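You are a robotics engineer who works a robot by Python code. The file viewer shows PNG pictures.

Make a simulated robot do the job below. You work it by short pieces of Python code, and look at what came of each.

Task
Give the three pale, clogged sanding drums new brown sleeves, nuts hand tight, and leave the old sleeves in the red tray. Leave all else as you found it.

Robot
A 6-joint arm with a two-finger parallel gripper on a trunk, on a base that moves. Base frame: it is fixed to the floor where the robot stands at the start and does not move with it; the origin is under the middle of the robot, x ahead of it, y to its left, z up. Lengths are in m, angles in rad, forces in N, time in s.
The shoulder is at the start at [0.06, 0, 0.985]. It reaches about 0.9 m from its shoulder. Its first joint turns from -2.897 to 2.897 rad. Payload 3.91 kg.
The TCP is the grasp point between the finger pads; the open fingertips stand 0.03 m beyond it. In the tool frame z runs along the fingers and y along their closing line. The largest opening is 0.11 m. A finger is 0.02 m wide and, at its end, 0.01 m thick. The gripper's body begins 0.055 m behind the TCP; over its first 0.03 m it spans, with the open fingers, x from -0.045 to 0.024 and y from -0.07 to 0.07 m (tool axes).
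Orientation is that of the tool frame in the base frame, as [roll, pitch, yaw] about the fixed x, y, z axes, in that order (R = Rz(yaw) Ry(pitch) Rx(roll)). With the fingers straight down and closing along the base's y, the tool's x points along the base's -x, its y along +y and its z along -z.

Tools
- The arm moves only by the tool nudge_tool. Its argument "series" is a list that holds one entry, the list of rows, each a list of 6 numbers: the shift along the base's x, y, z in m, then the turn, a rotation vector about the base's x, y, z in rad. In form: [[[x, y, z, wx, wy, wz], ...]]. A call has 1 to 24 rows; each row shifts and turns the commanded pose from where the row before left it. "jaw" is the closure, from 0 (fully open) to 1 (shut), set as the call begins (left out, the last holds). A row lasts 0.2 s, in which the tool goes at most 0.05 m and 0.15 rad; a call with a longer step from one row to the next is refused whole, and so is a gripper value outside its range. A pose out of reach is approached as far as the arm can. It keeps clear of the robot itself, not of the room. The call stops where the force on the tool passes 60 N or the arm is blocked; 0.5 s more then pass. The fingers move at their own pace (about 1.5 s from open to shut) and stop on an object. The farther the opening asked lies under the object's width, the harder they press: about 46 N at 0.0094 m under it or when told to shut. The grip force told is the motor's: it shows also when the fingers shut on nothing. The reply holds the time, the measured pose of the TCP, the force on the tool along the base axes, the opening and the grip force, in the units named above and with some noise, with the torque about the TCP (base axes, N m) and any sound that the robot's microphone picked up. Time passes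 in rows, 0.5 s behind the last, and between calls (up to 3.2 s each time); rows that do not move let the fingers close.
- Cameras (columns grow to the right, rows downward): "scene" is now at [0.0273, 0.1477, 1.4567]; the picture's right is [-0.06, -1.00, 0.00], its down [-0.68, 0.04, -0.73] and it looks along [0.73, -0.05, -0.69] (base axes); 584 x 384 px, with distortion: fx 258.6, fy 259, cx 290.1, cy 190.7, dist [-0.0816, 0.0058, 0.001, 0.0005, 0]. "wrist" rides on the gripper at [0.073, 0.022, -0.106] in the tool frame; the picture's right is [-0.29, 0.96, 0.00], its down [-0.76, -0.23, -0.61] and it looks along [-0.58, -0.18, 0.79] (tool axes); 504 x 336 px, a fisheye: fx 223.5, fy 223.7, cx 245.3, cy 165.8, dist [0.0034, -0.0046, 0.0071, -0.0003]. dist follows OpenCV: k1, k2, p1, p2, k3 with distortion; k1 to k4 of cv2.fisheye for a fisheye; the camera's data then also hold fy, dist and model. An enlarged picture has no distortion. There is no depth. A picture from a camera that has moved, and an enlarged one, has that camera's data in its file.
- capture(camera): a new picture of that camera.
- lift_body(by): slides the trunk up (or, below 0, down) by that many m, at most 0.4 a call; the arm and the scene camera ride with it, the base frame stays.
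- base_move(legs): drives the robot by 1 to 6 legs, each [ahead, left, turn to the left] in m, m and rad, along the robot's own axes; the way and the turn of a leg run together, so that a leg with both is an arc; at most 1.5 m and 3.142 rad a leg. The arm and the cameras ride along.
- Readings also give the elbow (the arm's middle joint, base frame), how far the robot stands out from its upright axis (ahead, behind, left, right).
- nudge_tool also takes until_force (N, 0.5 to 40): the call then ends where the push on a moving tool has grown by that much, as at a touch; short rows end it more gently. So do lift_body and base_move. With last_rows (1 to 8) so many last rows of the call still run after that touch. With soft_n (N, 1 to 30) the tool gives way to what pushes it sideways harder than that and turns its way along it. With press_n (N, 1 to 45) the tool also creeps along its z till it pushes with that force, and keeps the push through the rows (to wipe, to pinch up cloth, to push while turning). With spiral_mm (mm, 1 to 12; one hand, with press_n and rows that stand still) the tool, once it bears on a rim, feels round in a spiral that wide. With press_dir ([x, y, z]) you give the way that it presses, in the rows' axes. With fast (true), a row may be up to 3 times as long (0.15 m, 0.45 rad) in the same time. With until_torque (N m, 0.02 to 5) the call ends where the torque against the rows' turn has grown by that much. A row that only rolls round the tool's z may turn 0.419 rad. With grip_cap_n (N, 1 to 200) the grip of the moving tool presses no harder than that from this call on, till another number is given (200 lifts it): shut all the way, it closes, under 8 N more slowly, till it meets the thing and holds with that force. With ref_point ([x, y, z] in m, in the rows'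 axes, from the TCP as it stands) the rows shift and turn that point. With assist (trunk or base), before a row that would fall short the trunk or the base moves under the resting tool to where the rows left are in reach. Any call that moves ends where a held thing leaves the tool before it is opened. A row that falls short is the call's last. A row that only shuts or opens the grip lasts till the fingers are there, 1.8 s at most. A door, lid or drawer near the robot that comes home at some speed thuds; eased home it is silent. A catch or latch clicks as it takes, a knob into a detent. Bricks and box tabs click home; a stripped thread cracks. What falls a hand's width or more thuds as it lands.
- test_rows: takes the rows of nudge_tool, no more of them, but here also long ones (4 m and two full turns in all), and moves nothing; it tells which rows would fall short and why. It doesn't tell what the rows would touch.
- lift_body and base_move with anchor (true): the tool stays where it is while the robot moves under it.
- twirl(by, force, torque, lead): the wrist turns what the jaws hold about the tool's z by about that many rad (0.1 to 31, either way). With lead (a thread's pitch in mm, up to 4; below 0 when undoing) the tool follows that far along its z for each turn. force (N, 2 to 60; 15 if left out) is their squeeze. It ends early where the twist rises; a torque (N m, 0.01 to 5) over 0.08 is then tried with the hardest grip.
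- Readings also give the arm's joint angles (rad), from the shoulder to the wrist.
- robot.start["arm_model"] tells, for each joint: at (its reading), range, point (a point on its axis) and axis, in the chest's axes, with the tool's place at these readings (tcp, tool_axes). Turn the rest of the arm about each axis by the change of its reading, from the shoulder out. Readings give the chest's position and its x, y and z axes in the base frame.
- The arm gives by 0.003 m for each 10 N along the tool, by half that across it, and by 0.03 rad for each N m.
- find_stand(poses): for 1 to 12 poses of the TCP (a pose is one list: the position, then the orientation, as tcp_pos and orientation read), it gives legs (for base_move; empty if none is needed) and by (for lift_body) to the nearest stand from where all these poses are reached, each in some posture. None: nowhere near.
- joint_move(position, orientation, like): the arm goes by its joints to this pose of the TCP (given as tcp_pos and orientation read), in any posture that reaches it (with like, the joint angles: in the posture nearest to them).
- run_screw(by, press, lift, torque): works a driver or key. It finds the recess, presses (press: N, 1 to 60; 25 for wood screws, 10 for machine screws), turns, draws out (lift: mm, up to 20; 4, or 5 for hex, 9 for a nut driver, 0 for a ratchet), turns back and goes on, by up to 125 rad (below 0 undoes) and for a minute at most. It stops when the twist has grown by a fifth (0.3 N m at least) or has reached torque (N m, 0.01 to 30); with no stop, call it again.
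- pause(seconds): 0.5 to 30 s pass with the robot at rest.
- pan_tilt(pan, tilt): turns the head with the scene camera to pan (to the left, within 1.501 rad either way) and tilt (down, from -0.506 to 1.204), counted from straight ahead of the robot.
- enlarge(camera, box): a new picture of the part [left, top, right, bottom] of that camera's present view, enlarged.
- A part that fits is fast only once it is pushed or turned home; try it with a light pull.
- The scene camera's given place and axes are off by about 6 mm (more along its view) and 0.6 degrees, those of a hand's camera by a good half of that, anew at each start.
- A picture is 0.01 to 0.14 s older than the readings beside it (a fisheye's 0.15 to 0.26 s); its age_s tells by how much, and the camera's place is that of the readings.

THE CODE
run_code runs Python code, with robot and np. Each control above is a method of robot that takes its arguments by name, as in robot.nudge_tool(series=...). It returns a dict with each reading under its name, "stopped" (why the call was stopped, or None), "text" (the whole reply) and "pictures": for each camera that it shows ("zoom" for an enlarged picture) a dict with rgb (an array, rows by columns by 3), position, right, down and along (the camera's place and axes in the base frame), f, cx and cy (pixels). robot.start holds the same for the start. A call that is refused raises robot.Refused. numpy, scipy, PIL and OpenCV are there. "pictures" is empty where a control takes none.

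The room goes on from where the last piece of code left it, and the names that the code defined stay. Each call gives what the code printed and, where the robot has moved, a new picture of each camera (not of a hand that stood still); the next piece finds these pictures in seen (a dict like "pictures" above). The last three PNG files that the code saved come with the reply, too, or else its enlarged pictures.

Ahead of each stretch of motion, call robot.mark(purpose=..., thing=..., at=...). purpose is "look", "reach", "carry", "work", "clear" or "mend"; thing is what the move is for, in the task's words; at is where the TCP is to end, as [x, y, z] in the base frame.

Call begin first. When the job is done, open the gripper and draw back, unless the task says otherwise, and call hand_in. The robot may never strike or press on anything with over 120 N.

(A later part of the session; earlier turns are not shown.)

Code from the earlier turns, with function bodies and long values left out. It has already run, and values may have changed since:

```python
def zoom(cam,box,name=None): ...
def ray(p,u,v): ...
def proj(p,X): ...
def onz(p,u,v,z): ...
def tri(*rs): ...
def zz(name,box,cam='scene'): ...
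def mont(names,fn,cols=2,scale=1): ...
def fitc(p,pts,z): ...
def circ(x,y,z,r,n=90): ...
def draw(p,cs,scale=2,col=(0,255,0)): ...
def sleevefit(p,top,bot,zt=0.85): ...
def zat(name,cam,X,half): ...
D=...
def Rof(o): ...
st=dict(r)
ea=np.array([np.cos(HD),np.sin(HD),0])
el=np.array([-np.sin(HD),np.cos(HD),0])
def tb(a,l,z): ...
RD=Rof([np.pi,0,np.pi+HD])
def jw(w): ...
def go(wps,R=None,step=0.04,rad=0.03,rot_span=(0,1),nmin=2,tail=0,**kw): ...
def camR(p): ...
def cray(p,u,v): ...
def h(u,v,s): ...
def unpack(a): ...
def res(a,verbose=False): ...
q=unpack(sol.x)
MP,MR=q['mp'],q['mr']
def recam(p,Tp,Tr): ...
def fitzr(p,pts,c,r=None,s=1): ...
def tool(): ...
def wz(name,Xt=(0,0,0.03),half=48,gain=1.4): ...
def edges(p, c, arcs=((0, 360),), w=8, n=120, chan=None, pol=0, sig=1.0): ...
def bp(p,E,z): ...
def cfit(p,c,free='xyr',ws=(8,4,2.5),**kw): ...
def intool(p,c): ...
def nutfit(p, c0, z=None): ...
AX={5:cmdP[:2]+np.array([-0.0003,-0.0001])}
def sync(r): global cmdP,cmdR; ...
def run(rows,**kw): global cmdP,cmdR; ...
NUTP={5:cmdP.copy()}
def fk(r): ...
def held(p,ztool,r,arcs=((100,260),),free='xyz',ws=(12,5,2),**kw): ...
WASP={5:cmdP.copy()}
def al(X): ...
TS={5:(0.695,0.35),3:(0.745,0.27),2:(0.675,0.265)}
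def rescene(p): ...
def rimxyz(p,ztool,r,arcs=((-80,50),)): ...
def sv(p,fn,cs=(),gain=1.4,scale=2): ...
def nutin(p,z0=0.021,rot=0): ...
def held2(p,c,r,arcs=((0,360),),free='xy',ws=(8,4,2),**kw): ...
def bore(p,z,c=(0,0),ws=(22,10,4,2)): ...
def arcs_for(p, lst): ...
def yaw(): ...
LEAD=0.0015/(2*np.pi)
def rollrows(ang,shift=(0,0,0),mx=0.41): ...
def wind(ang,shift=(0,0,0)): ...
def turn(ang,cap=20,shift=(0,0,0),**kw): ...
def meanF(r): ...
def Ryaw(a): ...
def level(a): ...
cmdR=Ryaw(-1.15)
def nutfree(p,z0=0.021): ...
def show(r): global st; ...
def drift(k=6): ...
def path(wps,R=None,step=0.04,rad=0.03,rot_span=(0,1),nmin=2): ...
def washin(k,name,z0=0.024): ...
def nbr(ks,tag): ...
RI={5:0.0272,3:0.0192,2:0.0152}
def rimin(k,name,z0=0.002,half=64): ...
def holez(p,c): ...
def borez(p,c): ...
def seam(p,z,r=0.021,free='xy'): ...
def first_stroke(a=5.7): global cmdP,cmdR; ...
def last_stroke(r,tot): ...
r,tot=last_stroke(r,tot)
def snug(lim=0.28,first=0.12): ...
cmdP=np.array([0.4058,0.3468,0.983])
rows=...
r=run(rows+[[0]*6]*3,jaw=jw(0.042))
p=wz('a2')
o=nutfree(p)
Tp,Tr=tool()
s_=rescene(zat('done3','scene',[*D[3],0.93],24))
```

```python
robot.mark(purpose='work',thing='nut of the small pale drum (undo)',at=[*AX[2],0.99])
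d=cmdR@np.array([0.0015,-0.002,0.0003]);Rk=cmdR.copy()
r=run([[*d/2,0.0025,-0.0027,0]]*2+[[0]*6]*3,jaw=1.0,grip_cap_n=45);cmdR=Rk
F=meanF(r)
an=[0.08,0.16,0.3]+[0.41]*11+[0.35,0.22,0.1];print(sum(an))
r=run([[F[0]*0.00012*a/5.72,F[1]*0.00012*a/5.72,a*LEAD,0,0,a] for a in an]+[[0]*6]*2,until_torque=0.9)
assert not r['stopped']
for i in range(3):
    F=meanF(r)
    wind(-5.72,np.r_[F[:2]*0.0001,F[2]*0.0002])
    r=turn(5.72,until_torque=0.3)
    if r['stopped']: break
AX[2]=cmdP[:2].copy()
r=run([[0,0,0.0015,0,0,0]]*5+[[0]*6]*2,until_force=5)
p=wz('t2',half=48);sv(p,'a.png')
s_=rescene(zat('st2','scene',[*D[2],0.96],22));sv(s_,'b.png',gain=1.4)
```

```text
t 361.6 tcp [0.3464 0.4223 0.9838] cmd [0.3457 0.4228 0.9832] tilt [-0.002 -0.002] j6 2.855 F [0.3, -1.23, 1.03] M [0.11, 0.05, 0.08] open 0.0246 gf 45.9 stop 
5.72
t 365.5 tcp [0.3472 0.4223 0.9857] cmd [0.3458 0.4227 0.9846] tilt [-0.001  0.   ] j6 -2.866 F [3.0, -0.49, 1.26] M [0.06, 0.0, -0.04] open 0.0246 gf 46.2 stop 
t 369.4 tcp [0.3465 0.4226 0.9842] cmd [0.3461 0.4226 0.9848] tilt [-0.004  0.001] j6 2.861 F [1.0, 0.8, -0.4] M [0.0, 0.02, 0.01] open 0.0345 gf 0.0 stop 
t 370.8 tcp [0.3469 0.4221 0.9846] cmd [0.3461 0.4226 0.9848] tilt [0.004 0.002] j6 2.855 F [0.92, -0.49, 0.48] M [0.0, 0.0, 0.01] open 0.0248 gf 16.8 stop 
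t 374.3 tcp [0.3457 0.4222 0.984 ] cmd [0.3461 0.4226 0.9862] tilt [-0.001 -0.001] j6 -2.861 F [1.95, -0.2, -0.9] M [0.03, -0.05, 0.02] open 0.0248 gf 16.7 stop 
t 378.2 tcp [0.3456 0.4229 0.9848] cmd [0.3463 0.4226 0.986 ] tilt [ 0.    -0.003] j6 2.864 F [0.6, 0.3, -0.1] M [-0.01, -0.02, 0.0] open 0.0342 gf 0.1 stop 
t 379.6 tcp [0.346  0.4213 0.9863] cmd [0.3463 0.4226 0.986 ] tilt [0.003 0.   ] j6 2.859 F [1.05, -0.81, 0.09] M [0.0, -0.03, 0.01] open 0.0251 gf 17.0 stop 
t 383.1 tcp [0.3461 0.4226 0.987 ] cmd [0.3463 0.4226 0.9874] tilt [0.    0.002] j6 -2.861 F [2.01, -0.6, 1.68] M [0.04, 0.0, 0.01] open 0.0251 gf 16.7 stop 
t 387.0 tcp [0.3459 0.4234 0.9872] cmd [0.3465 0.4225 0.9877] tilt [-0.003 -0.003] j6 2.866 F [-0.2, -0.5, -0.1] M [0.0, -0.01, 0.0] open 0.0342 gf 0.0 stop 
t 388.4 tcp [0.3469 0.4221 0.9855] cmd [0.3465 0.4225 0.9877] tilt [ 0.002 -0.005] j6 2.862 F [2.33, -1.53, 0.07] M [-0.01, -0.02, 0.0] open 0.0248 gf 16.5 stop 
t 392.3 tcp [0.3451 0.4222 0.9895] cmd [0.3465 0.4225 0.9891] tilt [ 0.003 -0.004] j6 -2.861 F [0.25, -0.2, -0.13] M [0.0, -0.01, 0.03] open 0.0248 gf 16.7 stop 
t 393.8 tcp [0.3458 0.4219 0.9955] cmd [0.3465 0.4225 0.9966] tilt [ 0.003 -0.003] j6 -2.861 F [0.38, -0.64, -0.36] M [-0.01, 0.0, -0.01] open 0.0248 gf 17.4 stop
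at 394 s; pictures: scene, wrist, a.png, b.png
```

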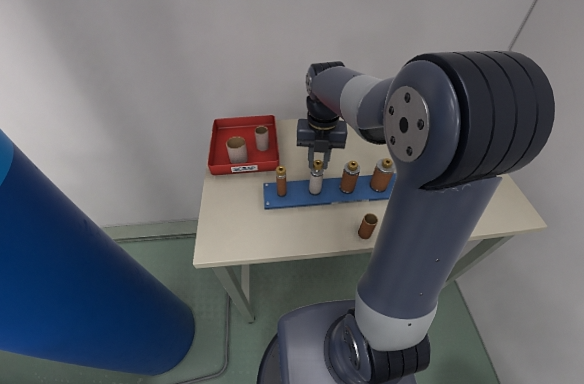

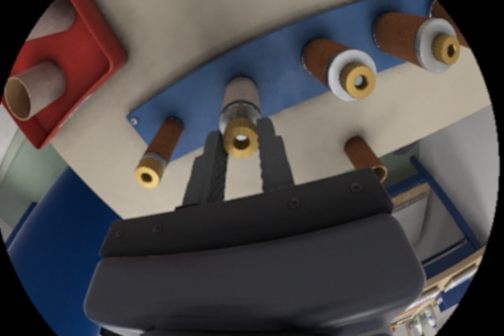

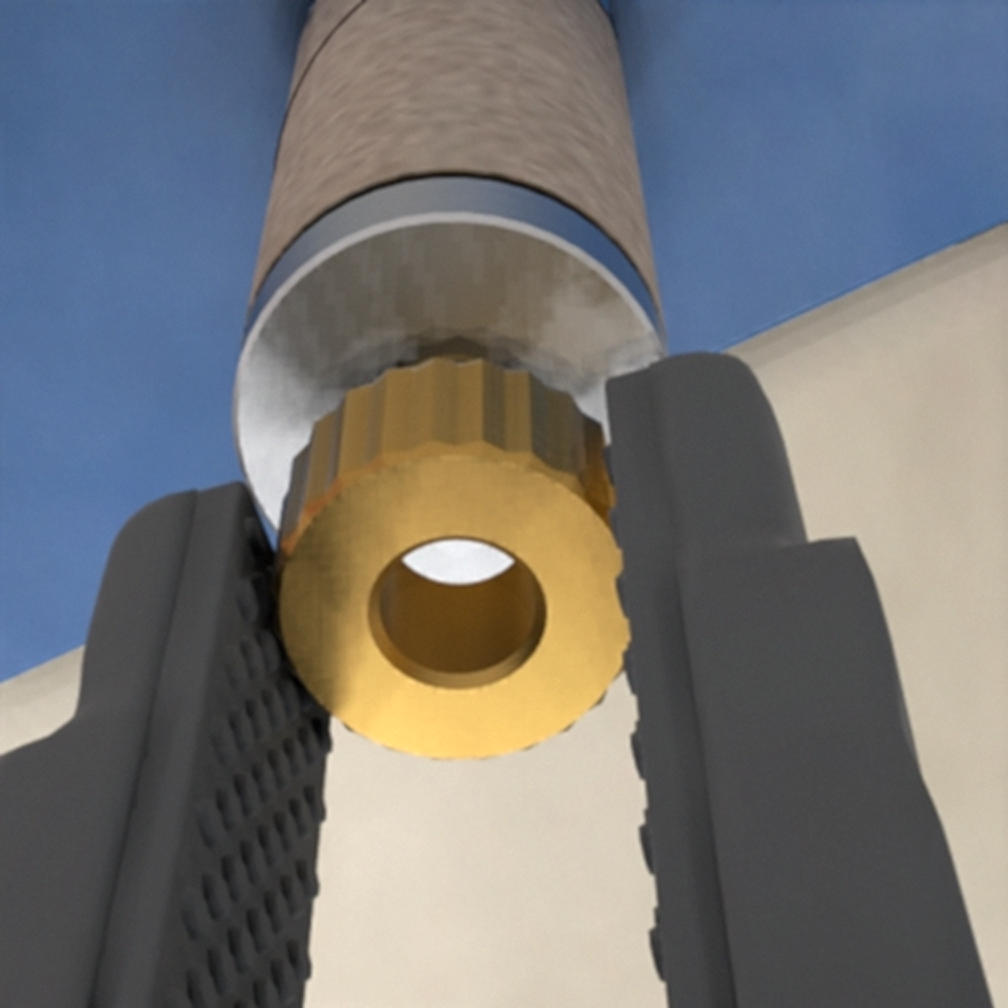

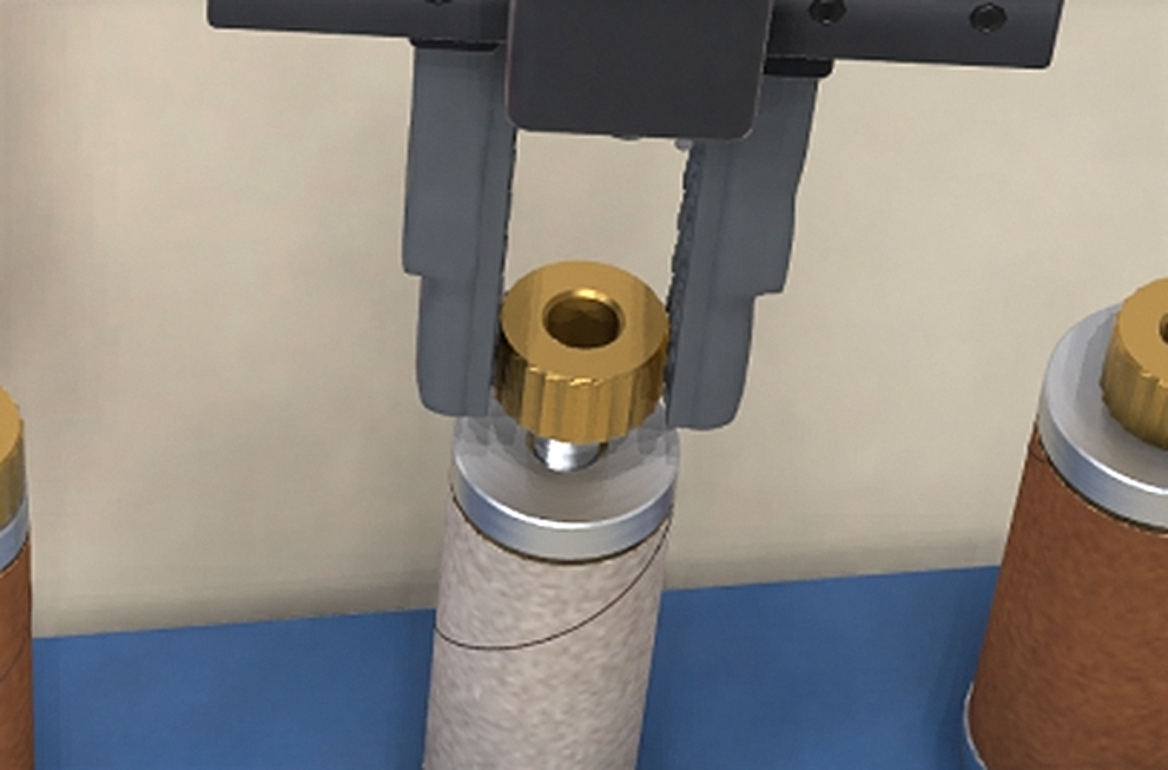

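```python
PN=tb(0.428,0.19,0);PW=tb(0.428,0.118,0);print(yaw())
robot.mark(purpose='carry',thing='nut of the small pale drum',at=list(PN+[0,0,0.885]))
rows=path([cmdP+[0,0,0.022],PN+[0,0,1.015],PN+[0,0,0.893]],R=RD,step=0.035,rad=0.035,rot_span=(0,0.88));print(len(rows),np.sum(np.array(rows)[:,5]))
r=run(rows)
r=run([[0,0,-0.002,0,0,0]]*8,until_force=3)
NUTP[2]=cmdP.copy()
assert r['stopped'] and cmdP[2]<0.889
robot.mark(purpose='reach',thing='washer of the small pale drum',at=[*AX[2],0.974])
rows=[[0]*6]*2+path([cmdP+[0,0,0.125],[*AX[2],1.01],[*AX[2],0.974]],step=0.035,rad=0.03)
r=run(rows+[[0]*6]*3,jaw=jw(0.05))
p,c,cs=washin(2,'w2');sv(p,'a.png',cs)
o_=nbr((1,3),'nc')
Tp,Tr=tool();cz=(Tp+Tr@MP)[2];L=np.linalg.norm(o_[1][:2]-o_[3][:2]);print(L)
zn=cz-(cz-0.9615)*2*np.linalg.norm(q['dn'])/L;print('washer top in tool z',Tp[2]-zn+0.013)
sv(p,'b.png',cs)
```

```text
2.96
23 -2.959999999999999
t 398.8 tcp [0.2216 0.4144 0.8921] cmd [0.2229 0.4118 0.893 ] tilt [ 0.    -0.002] j6 0.347 F [-0.6, -0.3, -0.1] M [-0.02, -0.02, 0.04] open 0.0248 gf 16.8 stop 
t 400.8 tcp [0.221  0.4134 0.8818] cmd [0.2229 0.4118 0.8818] tilt [ 0.    -0.002] j6 0.349 F [0.0, 0.4, -1.5] M [-0.02, -0.01, 0.0] open 0.0248 gf 17.3 stop stopped in row 7: the force on the tool changed by as much as was aske
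t 404.4 tcp [0.3456 0.424  0.9734] cmd [0.3465 0.4225 0.974 ] tilt [ 0.    -0.002] j6 0.11 F [0.09, 0.11, -0.46] M [0.02, 0.02, 0.0] open 0.0499 gf 0.0 stop 
far arc (array([ 0.0004, -0.0023,  0.0231]), np.float64(0.0166), (0.037, 54))
all (array([ 0.0005, -0.0023,  0.0231]), np.float64(0.016632628875911874), (0.029, 94))
1 (array([0.29  , 0.4973, 0.9615, 0.0054]), 0.042, 120)
3 (array([0.4078, 0.3447, 0.9615, 0.0054]), 0.032, 120)
0.19279913182018207
washer top in tool z 0.02330167825457584
at 404 s; pictures: scene, wrist, a.png, b.png
```

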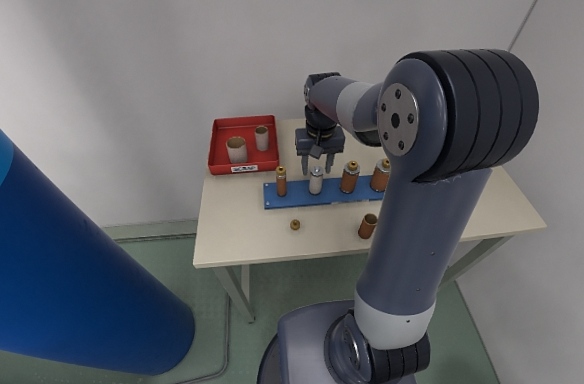

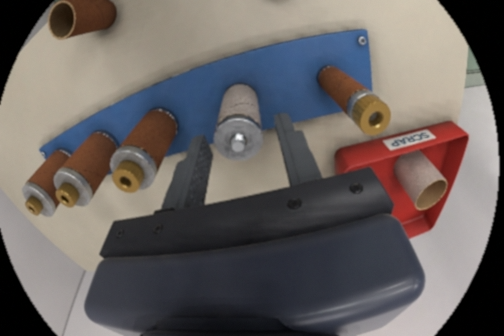

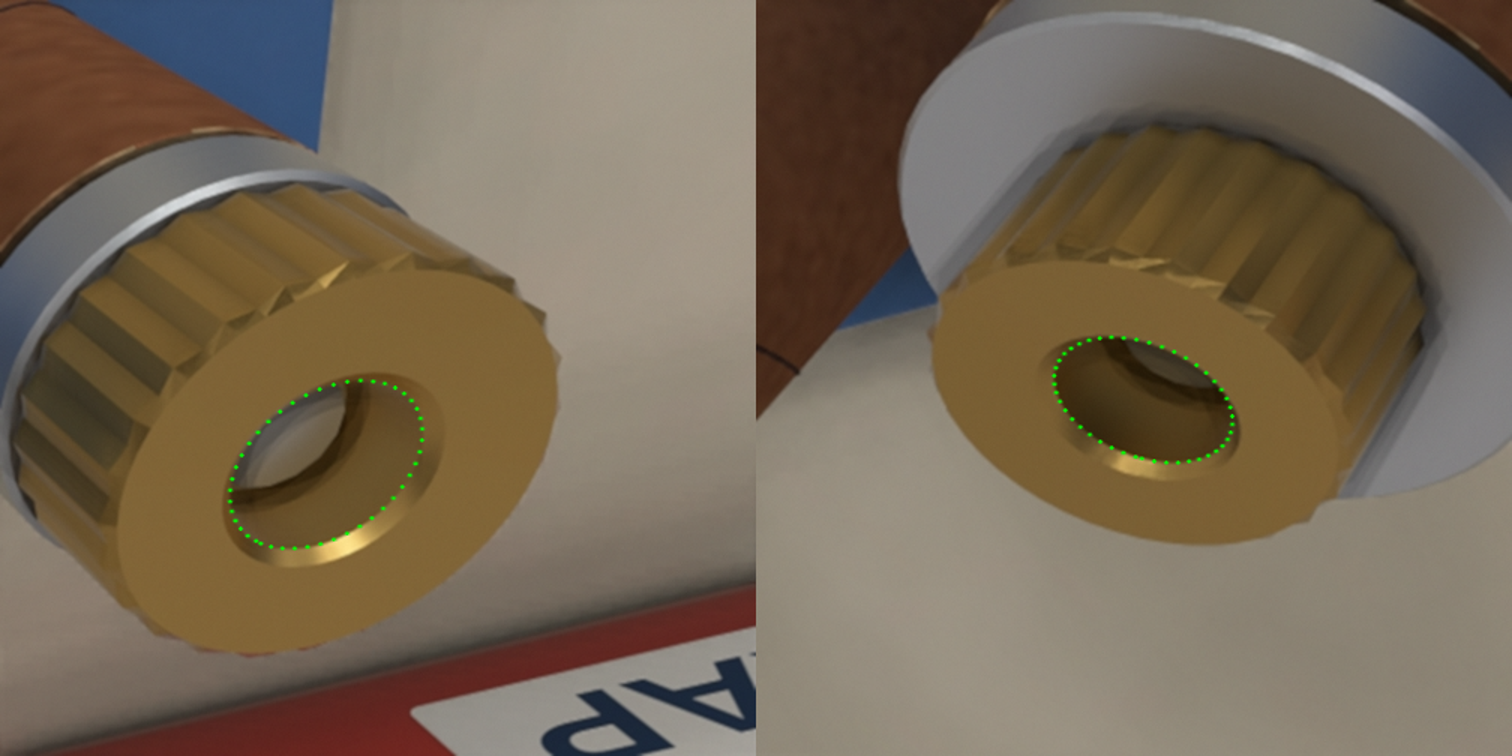

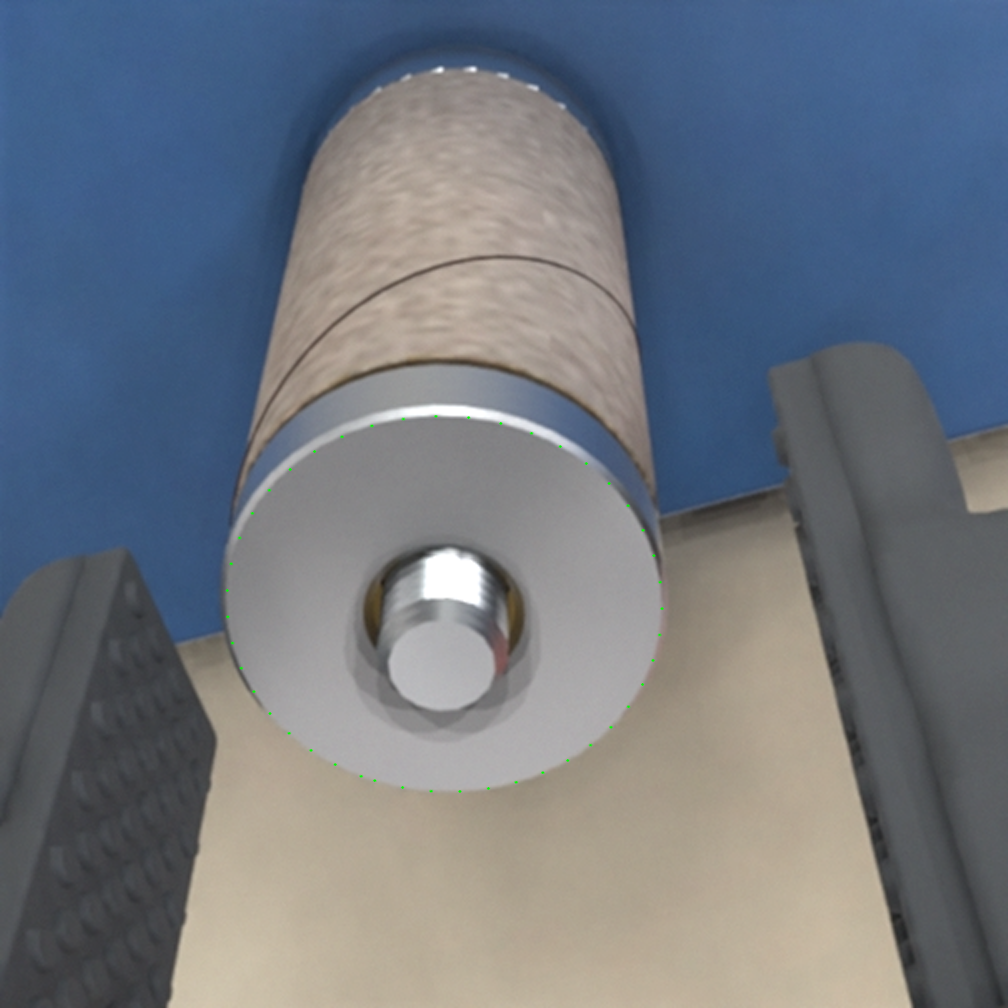

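```python
d=cmdR@np.array([0.0,-0.0016,-0.0007])
r=run([[*d/2,0,0,0]]*2+[[0]*6]*3,jaw=1.0,grip_cap_n=20)
AX[2]=cmdP[:2].copy()
robot.mark(purpose='carry',thing='washer of the small pale drum',at=list(PW+[0,0,0.882]))
r=run([[0,0,0.004,0,0,0]]+[[0,0,0.005,0,0,0]]*3,until_force=10)
p=wz('w2l',half=48);sv(p,'a.png')
s_=rescene(zat('sw2l','scene',[*D[2],0.95],22));sv(s_,'b.png',gain=1.4)
```

```text
t 406.4 tcp [0.3464 0.4232 0.9745] cmd [0.3474 0.4213 0.9747] tilt [-0.002 -0.001] j6 0.101 F [-0.08, -0.14, 0.05] M [-0.02, -0.01, -0.03] open 0.0338 gf 16.8 stop 
t 407.5 tcp [0.3461 0.4209 0.9942] cmd [0.3474 0.4213 0.9937] tilt [-0.  0.] j6 0.099 F [0.4, -0.7, 0.2] M [0.01, 0.02, 0.03] open 0.0338 gf 16.3 stop
at 408 s; pictures: scene, wrist, a.png, b.png
```

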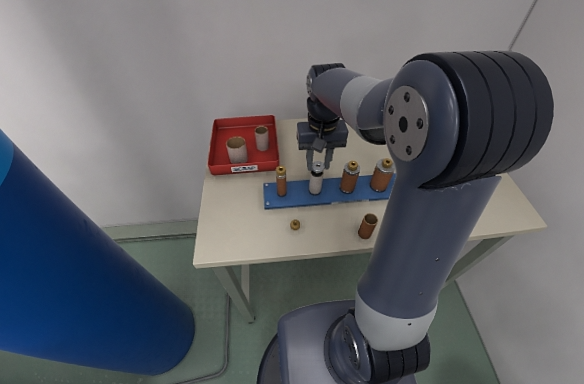

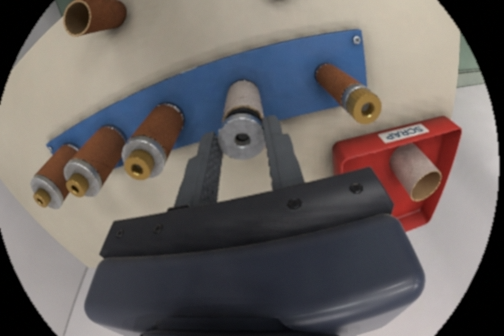

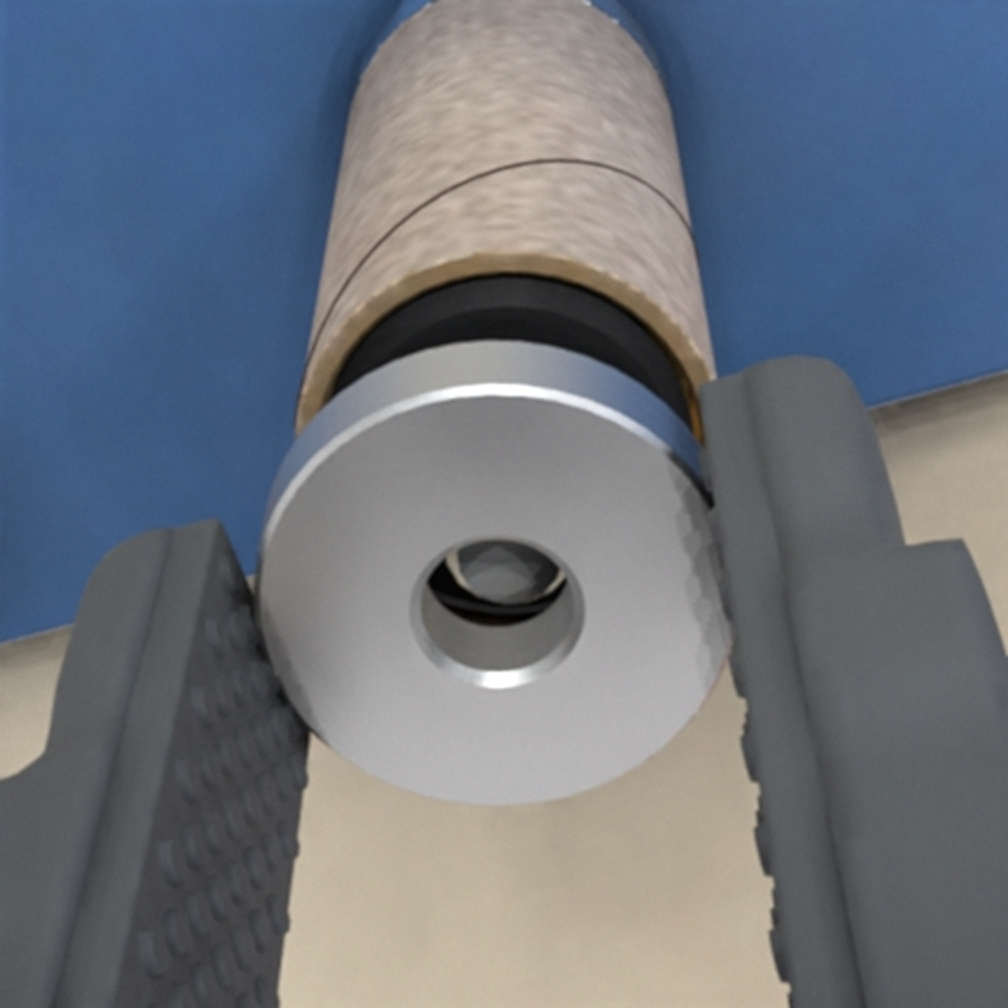

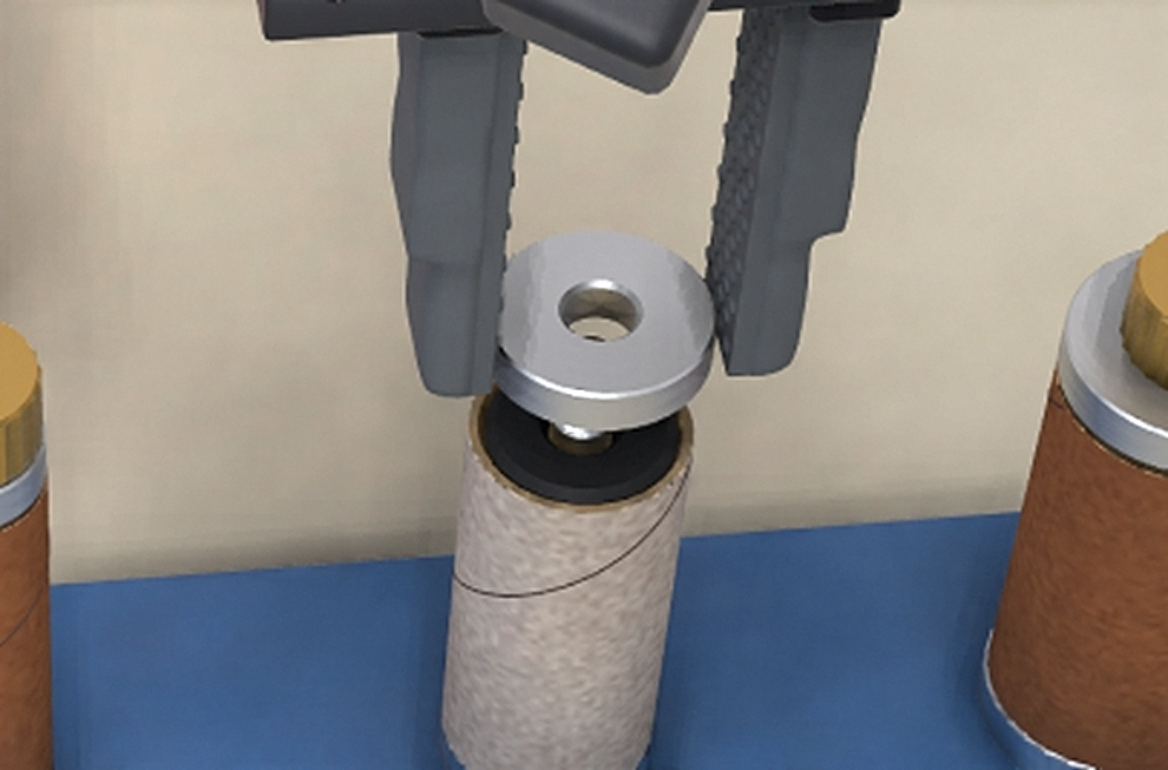

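```python
AX[2]=AX[2]+0.0006*el[:2]+0.0004*ea[:2]
r=go([cmdP+[0,0,0.02],PW+[0,0,1.005],PW+[0,0,0.890]],step=0.035,rad=0.035)
r=run([[0,0,-0.002,0,0,0]]*8,until_force=3)
WASP[2]=cmdP.copy()
p=wz('pw2',half=48);print(holez(p,[0.0004,0,0.0235]))
assert r['stopped']
robot.mark(purpose='reach',thing='old sleeve of the small pale drum',at=[*AX[2],0.941])
rows=[[0]*6]*2+path([cmdP+[0,0,0.12],[*AX[2],1.005],[*AX[2],0.941]],step=0.035,rad=0.03)
r=run(rows+[[0]*6]*2,jaw=jw(0.05))
p,c,cs=rimin(2,'s2',half=60);sv(p,'a.png',cs)
```

```text
t 409.8 tcp [0.2656 0.3562 0.8921] cmd [0.2668 0.3548 0.89  ] tilt [-0.002 -0.001] j6 0.126 F [0.0, 0.3, -0.5] M [-0.03, -0.01, 0.02] open 0.0338 gf 16.3 stop 
t 411.6 tcp [0.2659 0.3551 0.8822] cmd [0.2668 0.3548 0.8822] tilt [-0.002 -0.001] j6 0.124 F [0.1, -0.7, -0.4] M [0.01, -0.03, -0.02] open 0.0338 gf 17.1 stop stopped in row 6: the force on the tool changed by as much as was aske
[0.0006 0.0004 0.0234]
t 415.1 tcp [0.3461 0.424  0.9404] cmd [0.3474 0.422  0.941 ] tilt [-0.002 -0.001] j6 0.101 F [-0.21, 0.5, -0.44] M [0.02, -0.01, -0.01] open 0.0499 gf 0.1 stop 
outer (array([ 0.0007,  0.0004, -0.0025]), np.float64(0.017), (0.01, 50)) inner (array([ 0.0008,  0.0006, -0.0026]), np.float64(0.0152), (0.084, 119))
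at 415 s; pictures: scene, wrist, a.png
```

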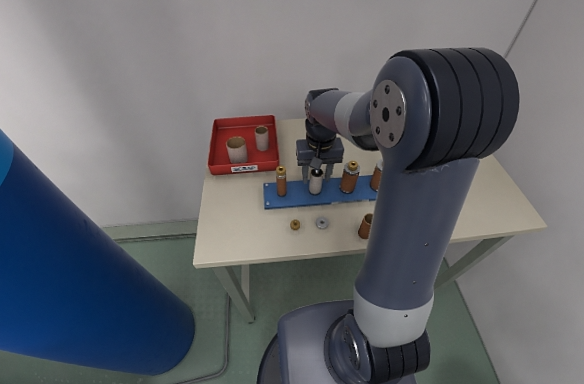

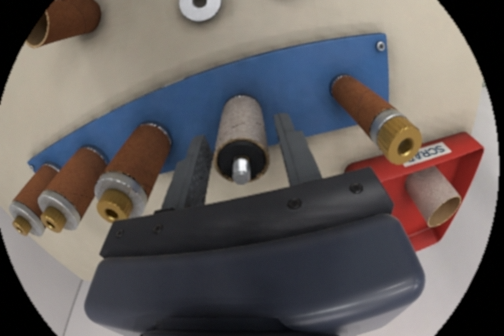

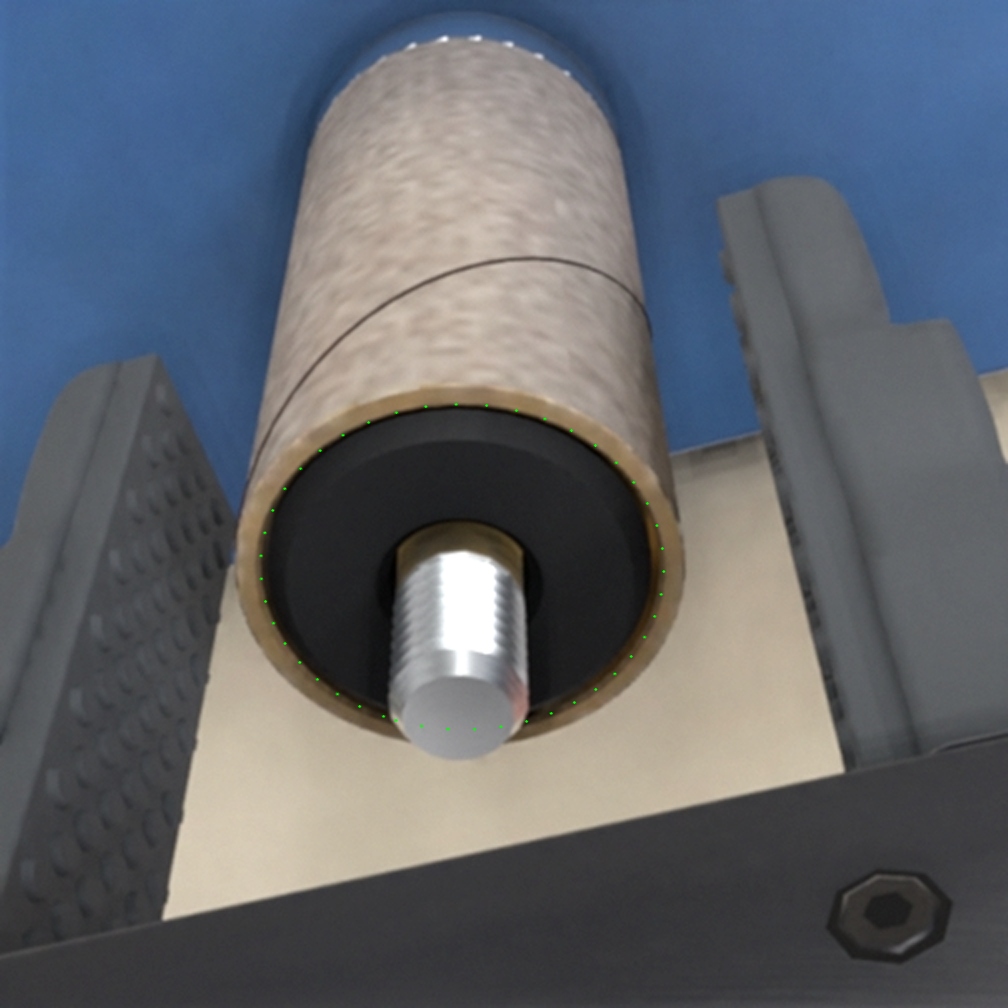

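```python
r=run([[0]*6]*4,jaw=1.0,grip_cap_n=15)
robot.mark(purpose='work',thing='old sleeve of the small pale drum (pull off)',at=[*AX[2],1.04])
F=meanF(r)
r=run([[F[0]*0.00015,F[1]*0.00015,0.003,0,0,0]]+[[0,0,0.005,0,0,0]]*19,until_force=10)
s_=rescene(zat('ss2','scene',[*D[2],0.94],32));sv(s_,'b.png',gain=1.4)
```

```text
t 417.6 tcp [0.3462 0.4236 0.9405] cmd [0.3474 0.422  0.941 ] tilt [-0.002 -0.004] j6 0.103 F [0.07, 0.09, 0.25] M [-0.01, -0.01, 0.0] open 0.0344 gf 12.1 stop 
t 421.9 tcp [0.3473 0.4227 1.039 ] cmd [0.3474 0.422  1.039 ] tilt [-0.002 -0.004] j6 0.103 F [-0.3, 0.3, -0.6] M [0.01, 0.0, 0.03] open 0.0344 gf 12.3 stop
at 422 s; pictures: scene, wrist, b.png
```

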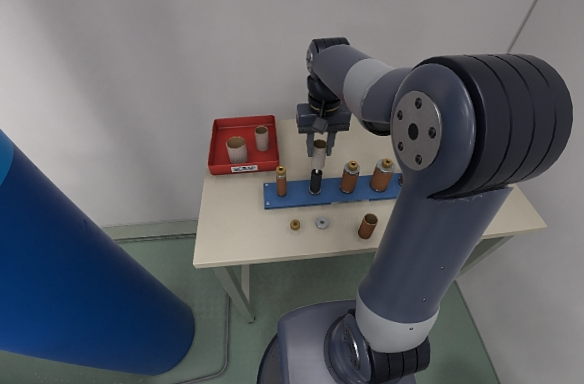

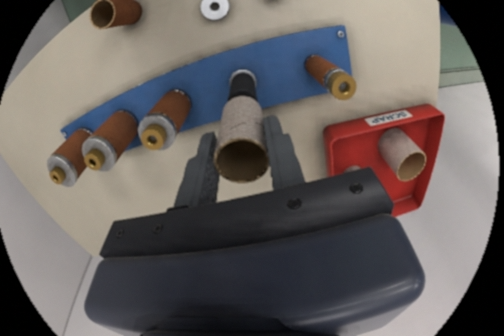

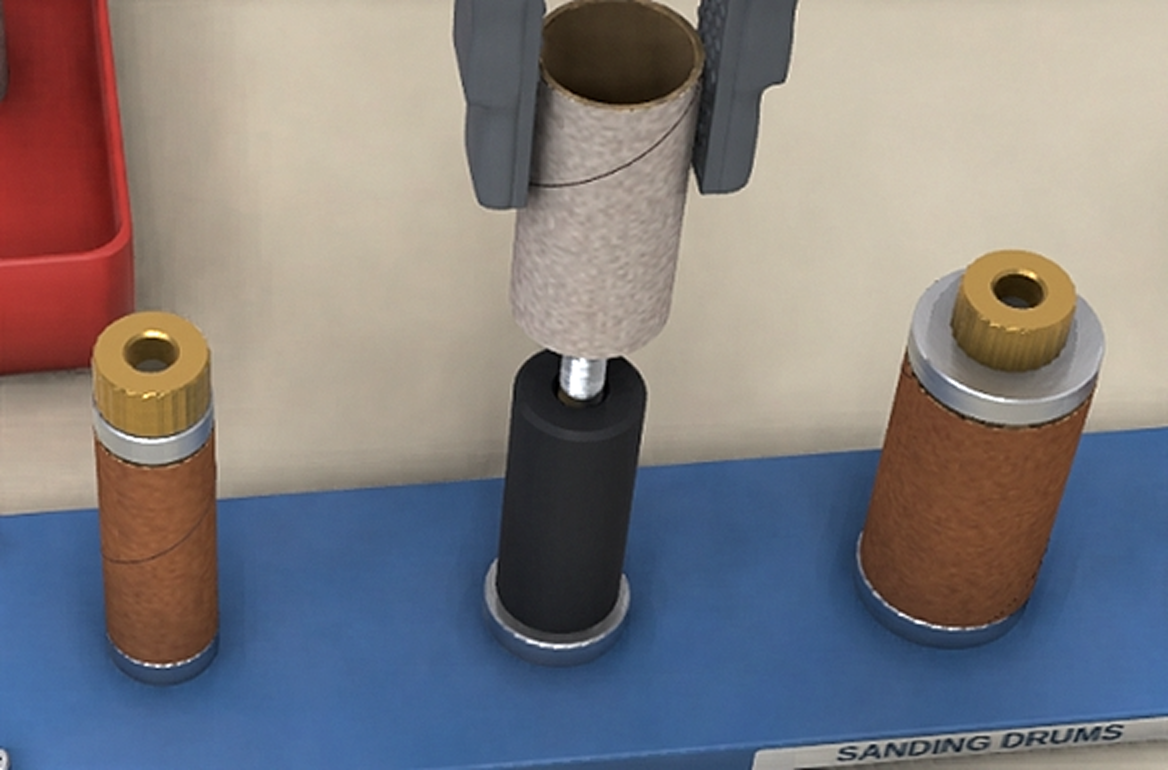

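```python
robot.mark(purpose='carry',thing='old sleeve of the small pale drum, to the red tray',at=list(tb(*TS[2],0.923)))
rows=path([tb(0.60,0.17,1.043),tb(*TS[2],1.0),tb(*TS[2],0.934)],step=0.04,rad=0.028)
print(len(rows),robot.test_rows(series=[rows[:24]])['text'])
r=run(rows)
r=run([[0,0,-0.002,0,0,0]]*10,until_force=2.5)
```

```text
9 every row is in reach
t 424.2 tcp [0.3729 0.6224 0.9312] cmd [0.3726 0.6221 0.934 ] tilt [-0.002  0.002] j6 0.319 F [0.1, 0.2, 0.5] M [-0.03, -0.02, 0.0] open 0.0344 gf 12.1 stop 
t 426.1 tcp [0.3714 0.6238 0.9233] cmd [0.3726 0.6221 0.9233] tilt [-0.002  0.002] j6 0.321 F [-0.4, 0.0, 0.4] M [-0.01, -0.02, 0.03] open 0.0344 gf 11.7 stop stopped in row 7: the force on the tool changed by as much as was aske
at 426 s; pictures: scene, wrist
```

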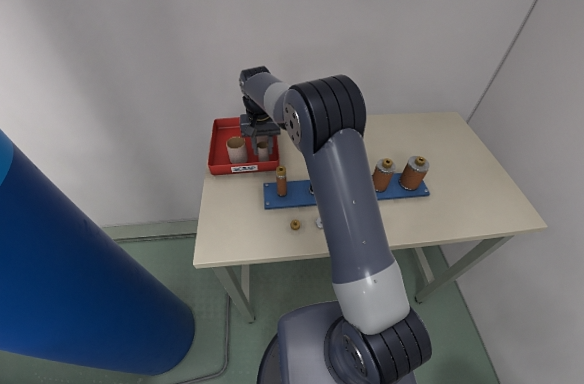

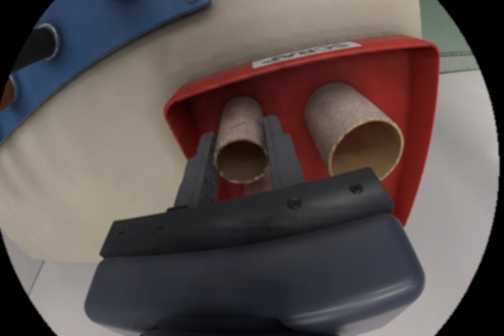

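```python
SB=np.array([0.302,0.2445])
robot.mark(purpose='reach',thing='small new brown sleeve',at=[*SB,0.923])
rows=[[0]*6]*2+path([cmdP+[0,0,0.097],[*SB,1.02],[*SB,0.924]],step=0.045,rad=0.035)
print(len(rows),robot.test_rows(series=[rows[:24]])['text'])
r=run(rows+[[0]*6]*2,jaw=jw(0.056))
p,c,cs=rimin(2,'n2',half=60);sv(p,'a.png',cs)
```

```text
17 every row is in reach
t 430.4 tcp [0.3006 0.2446 0.9245] cmd [0.302  0.2445 0.924 ] tilt [-0.  0.] j6 -0.262 F [-0.07, -0.27, -0.18] M [0.01, 0.0, 0.0] open 0.0554 gf 0.0 stop 
outer (array([0.0018, 0.0022, 0.0021]), np.float64(0.017), (0.002, 50)) inner (array([0.0017, 0.0024, 0.0021]), np.float64(0.0152), (0.112, 120))
at 430 s; pictures: scene, wrist, a.png
```

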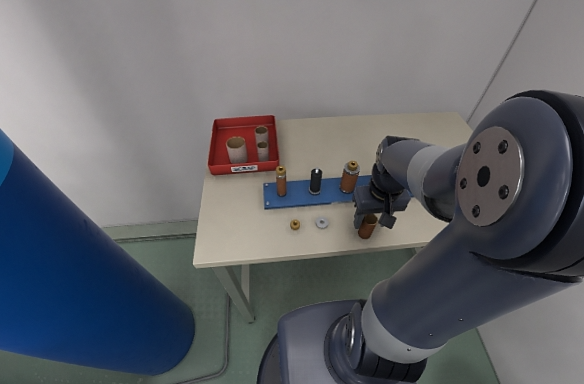

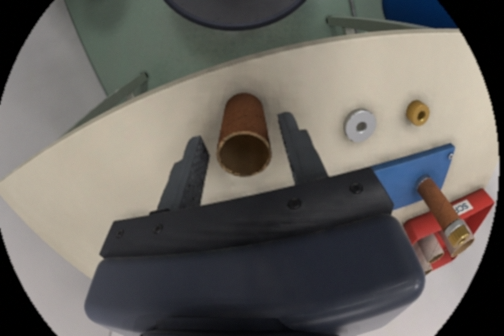

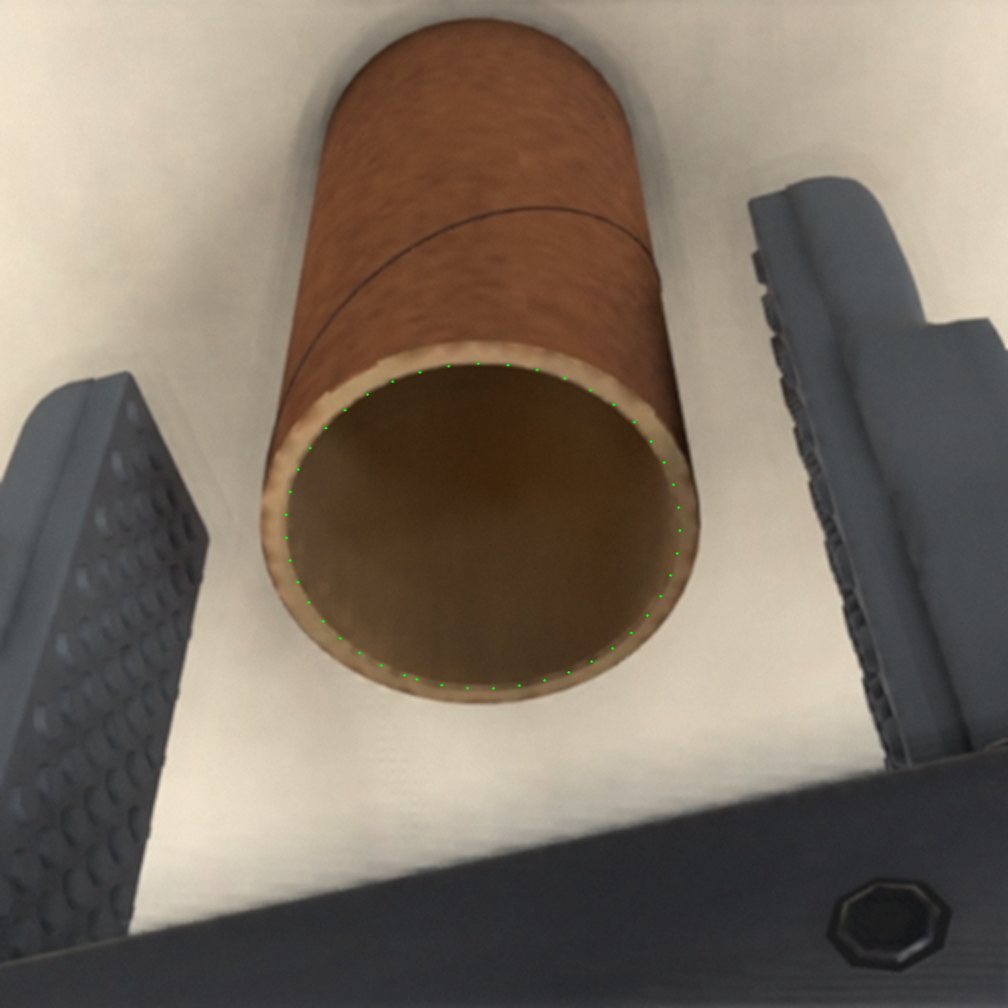

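```python
d=cmdR@np.array([0.0012,0.002,0.0])
r=run([[*d/2,0,0,0]]*2+[[0]*6]*3,jaw=1.0,grip_cap_n=15)
p=wz('n2g',Xt=(0,0,0.005),half=60);o=held(p,0.002,RI[2],((0,360),),free='xy',ws=(8,4,2),pol=1);print(o)
robot.mark(purpose='carry',thing='small new brown sleeve, onto its drum',at=[*AX[2],0.941])
rows=path([cmdP+[0,0,0.13],[*AX[2],1.054],[*AX[2],1.020]],step=0.04,rad=0.04)
print(len(rows),robot.test_rows(series=[rows[:24]])['text'])
r=run(rows+[[0]*6]*3)
p=wz('i2',Xt=(0,0,0.04),half=60);sv(p,'a.png',gain=1.7)
s_=rescene(zat('si2','scene',[*D[2],0.94],24));sv(s_,'b.png',gain=1.5)
Tp,Tr=p['tool'];zb=o[0][2]+0.07
print('sleeve low outer',held(p,zb,0.017,((-70,40),),free='xy',ws=(6,3,2)))
print('core foot',held(p,Tp[2]-0.871,0.0150,((-90,60),),free='xyr',ws=(8,3,2),pol=1))
```

```text
t 432.0 tcp [0.299  0.2435 0.9249] cmd [0.2998 0.2454 0.924 ] tilt [ 0.001 -0.003] j6 -0.251 F [0.13, 0.11, 0.06] M [0.01, -0.02, 0.0] open 0.0348 gf 2.5 stop 
(array([0.0002, 0.0012, 0.002 ]), np.float64(0.0152), (0.122, 105))
10 every row is in reach
t 434.8 tcp [0.3473 0.4216 1.0204] cmd [0.3474 0.422  1.02  ] tilt [ 0.001 -0.003] j6 0.101 F [0.0, 0.22, -0.57] M [-0.01, 0.03, 0.04] open 0.0341 gf 12.6 stop 
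sleeve low outer (array([0.0009, 0.0004, 0.072 ]), np.float64(0.017), (0.003, 37))
core foot (array([-0.0013,  0.0007,  0.149 ]), np.float64(0.015094070137330377), (0.027, 50))
at 435 s; pictures: scene, wrist, a.png, b.png
```

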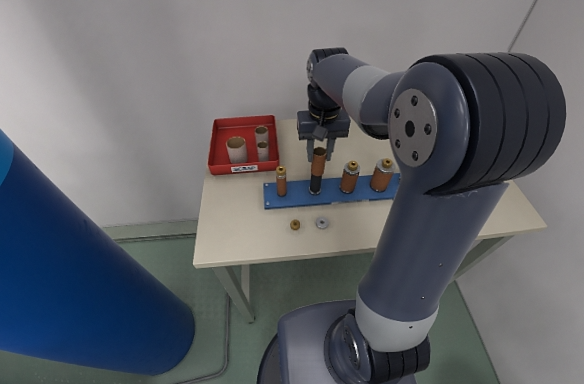

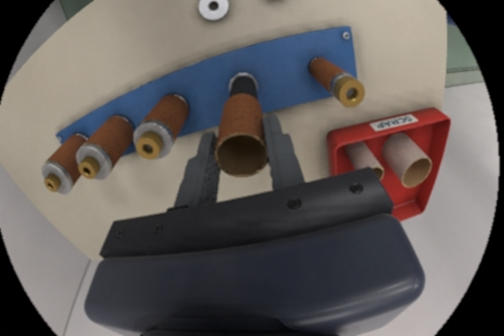

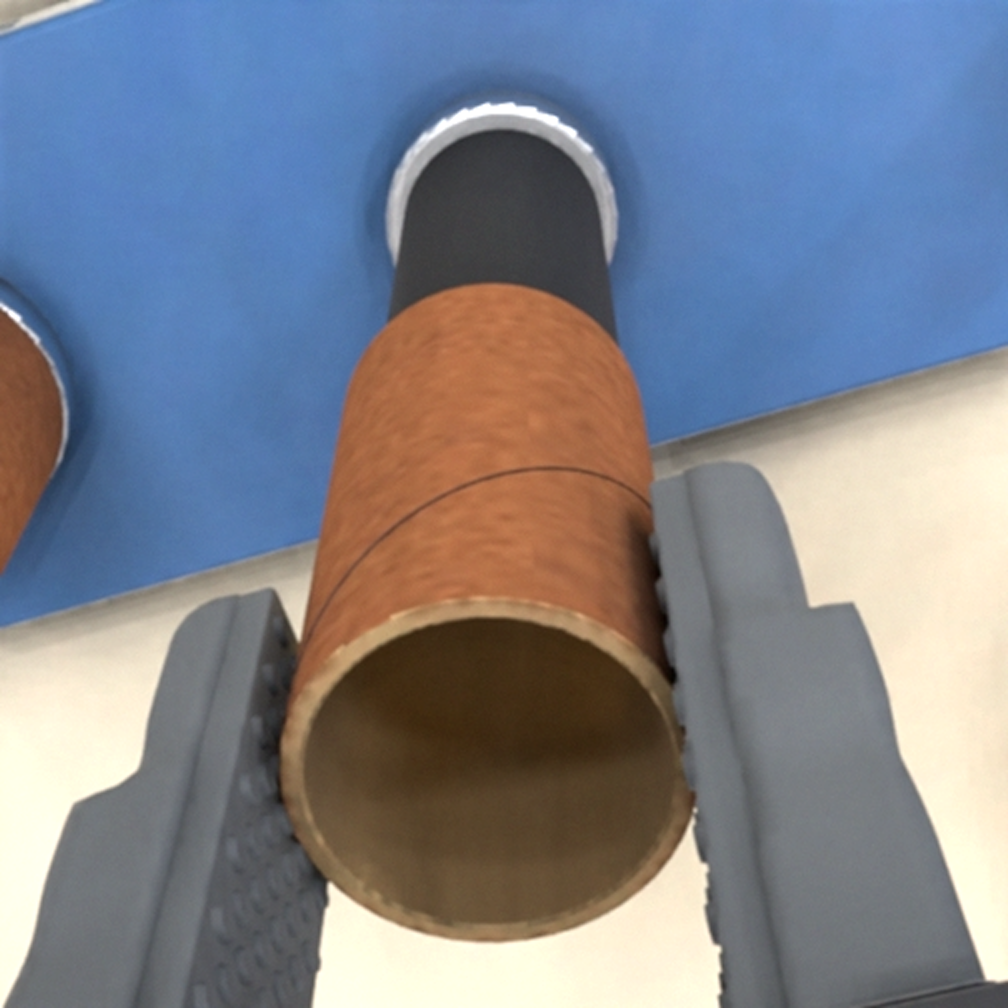

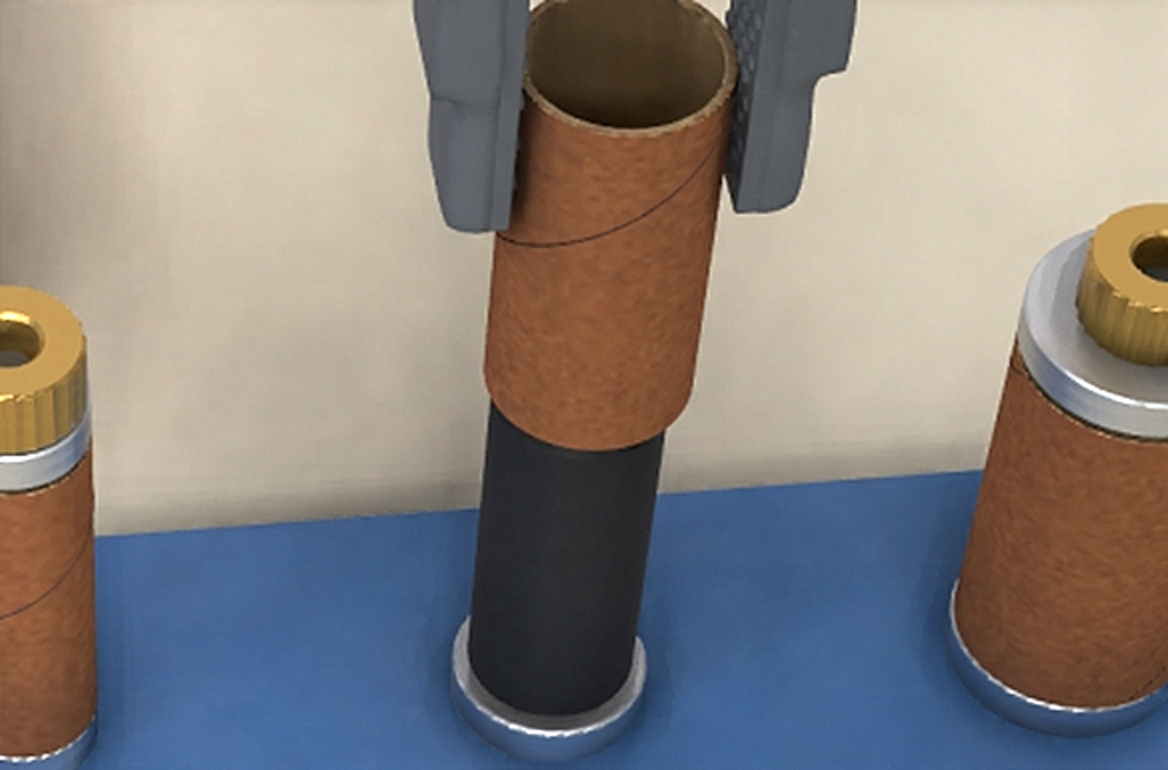

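```python
robot.mark(purpose='work',thing='small new brown sleeve (slide onto its drum)',at=[*AX[2],0.943])
d=cmdR@np.array([-0.0006,0.0005,0.002])
rows=[[*d,0,0,0]]+[[0,0,-0.003,0,0,0]]*3+[[0,0,-0.005,0,0,0]]*12+[[0,0,-0.002,0,0,0]]*7
r=run(rows,until_force=8)
p=wz('i2b',Xt=(0,0,0.005),half=60);sv(p,'a.png',gain=1.4)
s_=rescene(zat('si2b','scene',[*D[2],0.92],24));sv(s_,'b.png',gain=1.5)
```

```text
t 439.6 tcp [0.3472 0.4242 0.9463] cmd [0.3476 0.4227 0.9463] tilt [ 0.002 -0.001] j6 0.105 F [-0.4, 0.6, 1.6] M [0.06, 0.0, -0.01] open 0.0341 gf 12.1 stop stopped in row 22: the force on the tool changed by as much as was ask
at 440 s; pictures: scene, wrist, a.png, b.png
```

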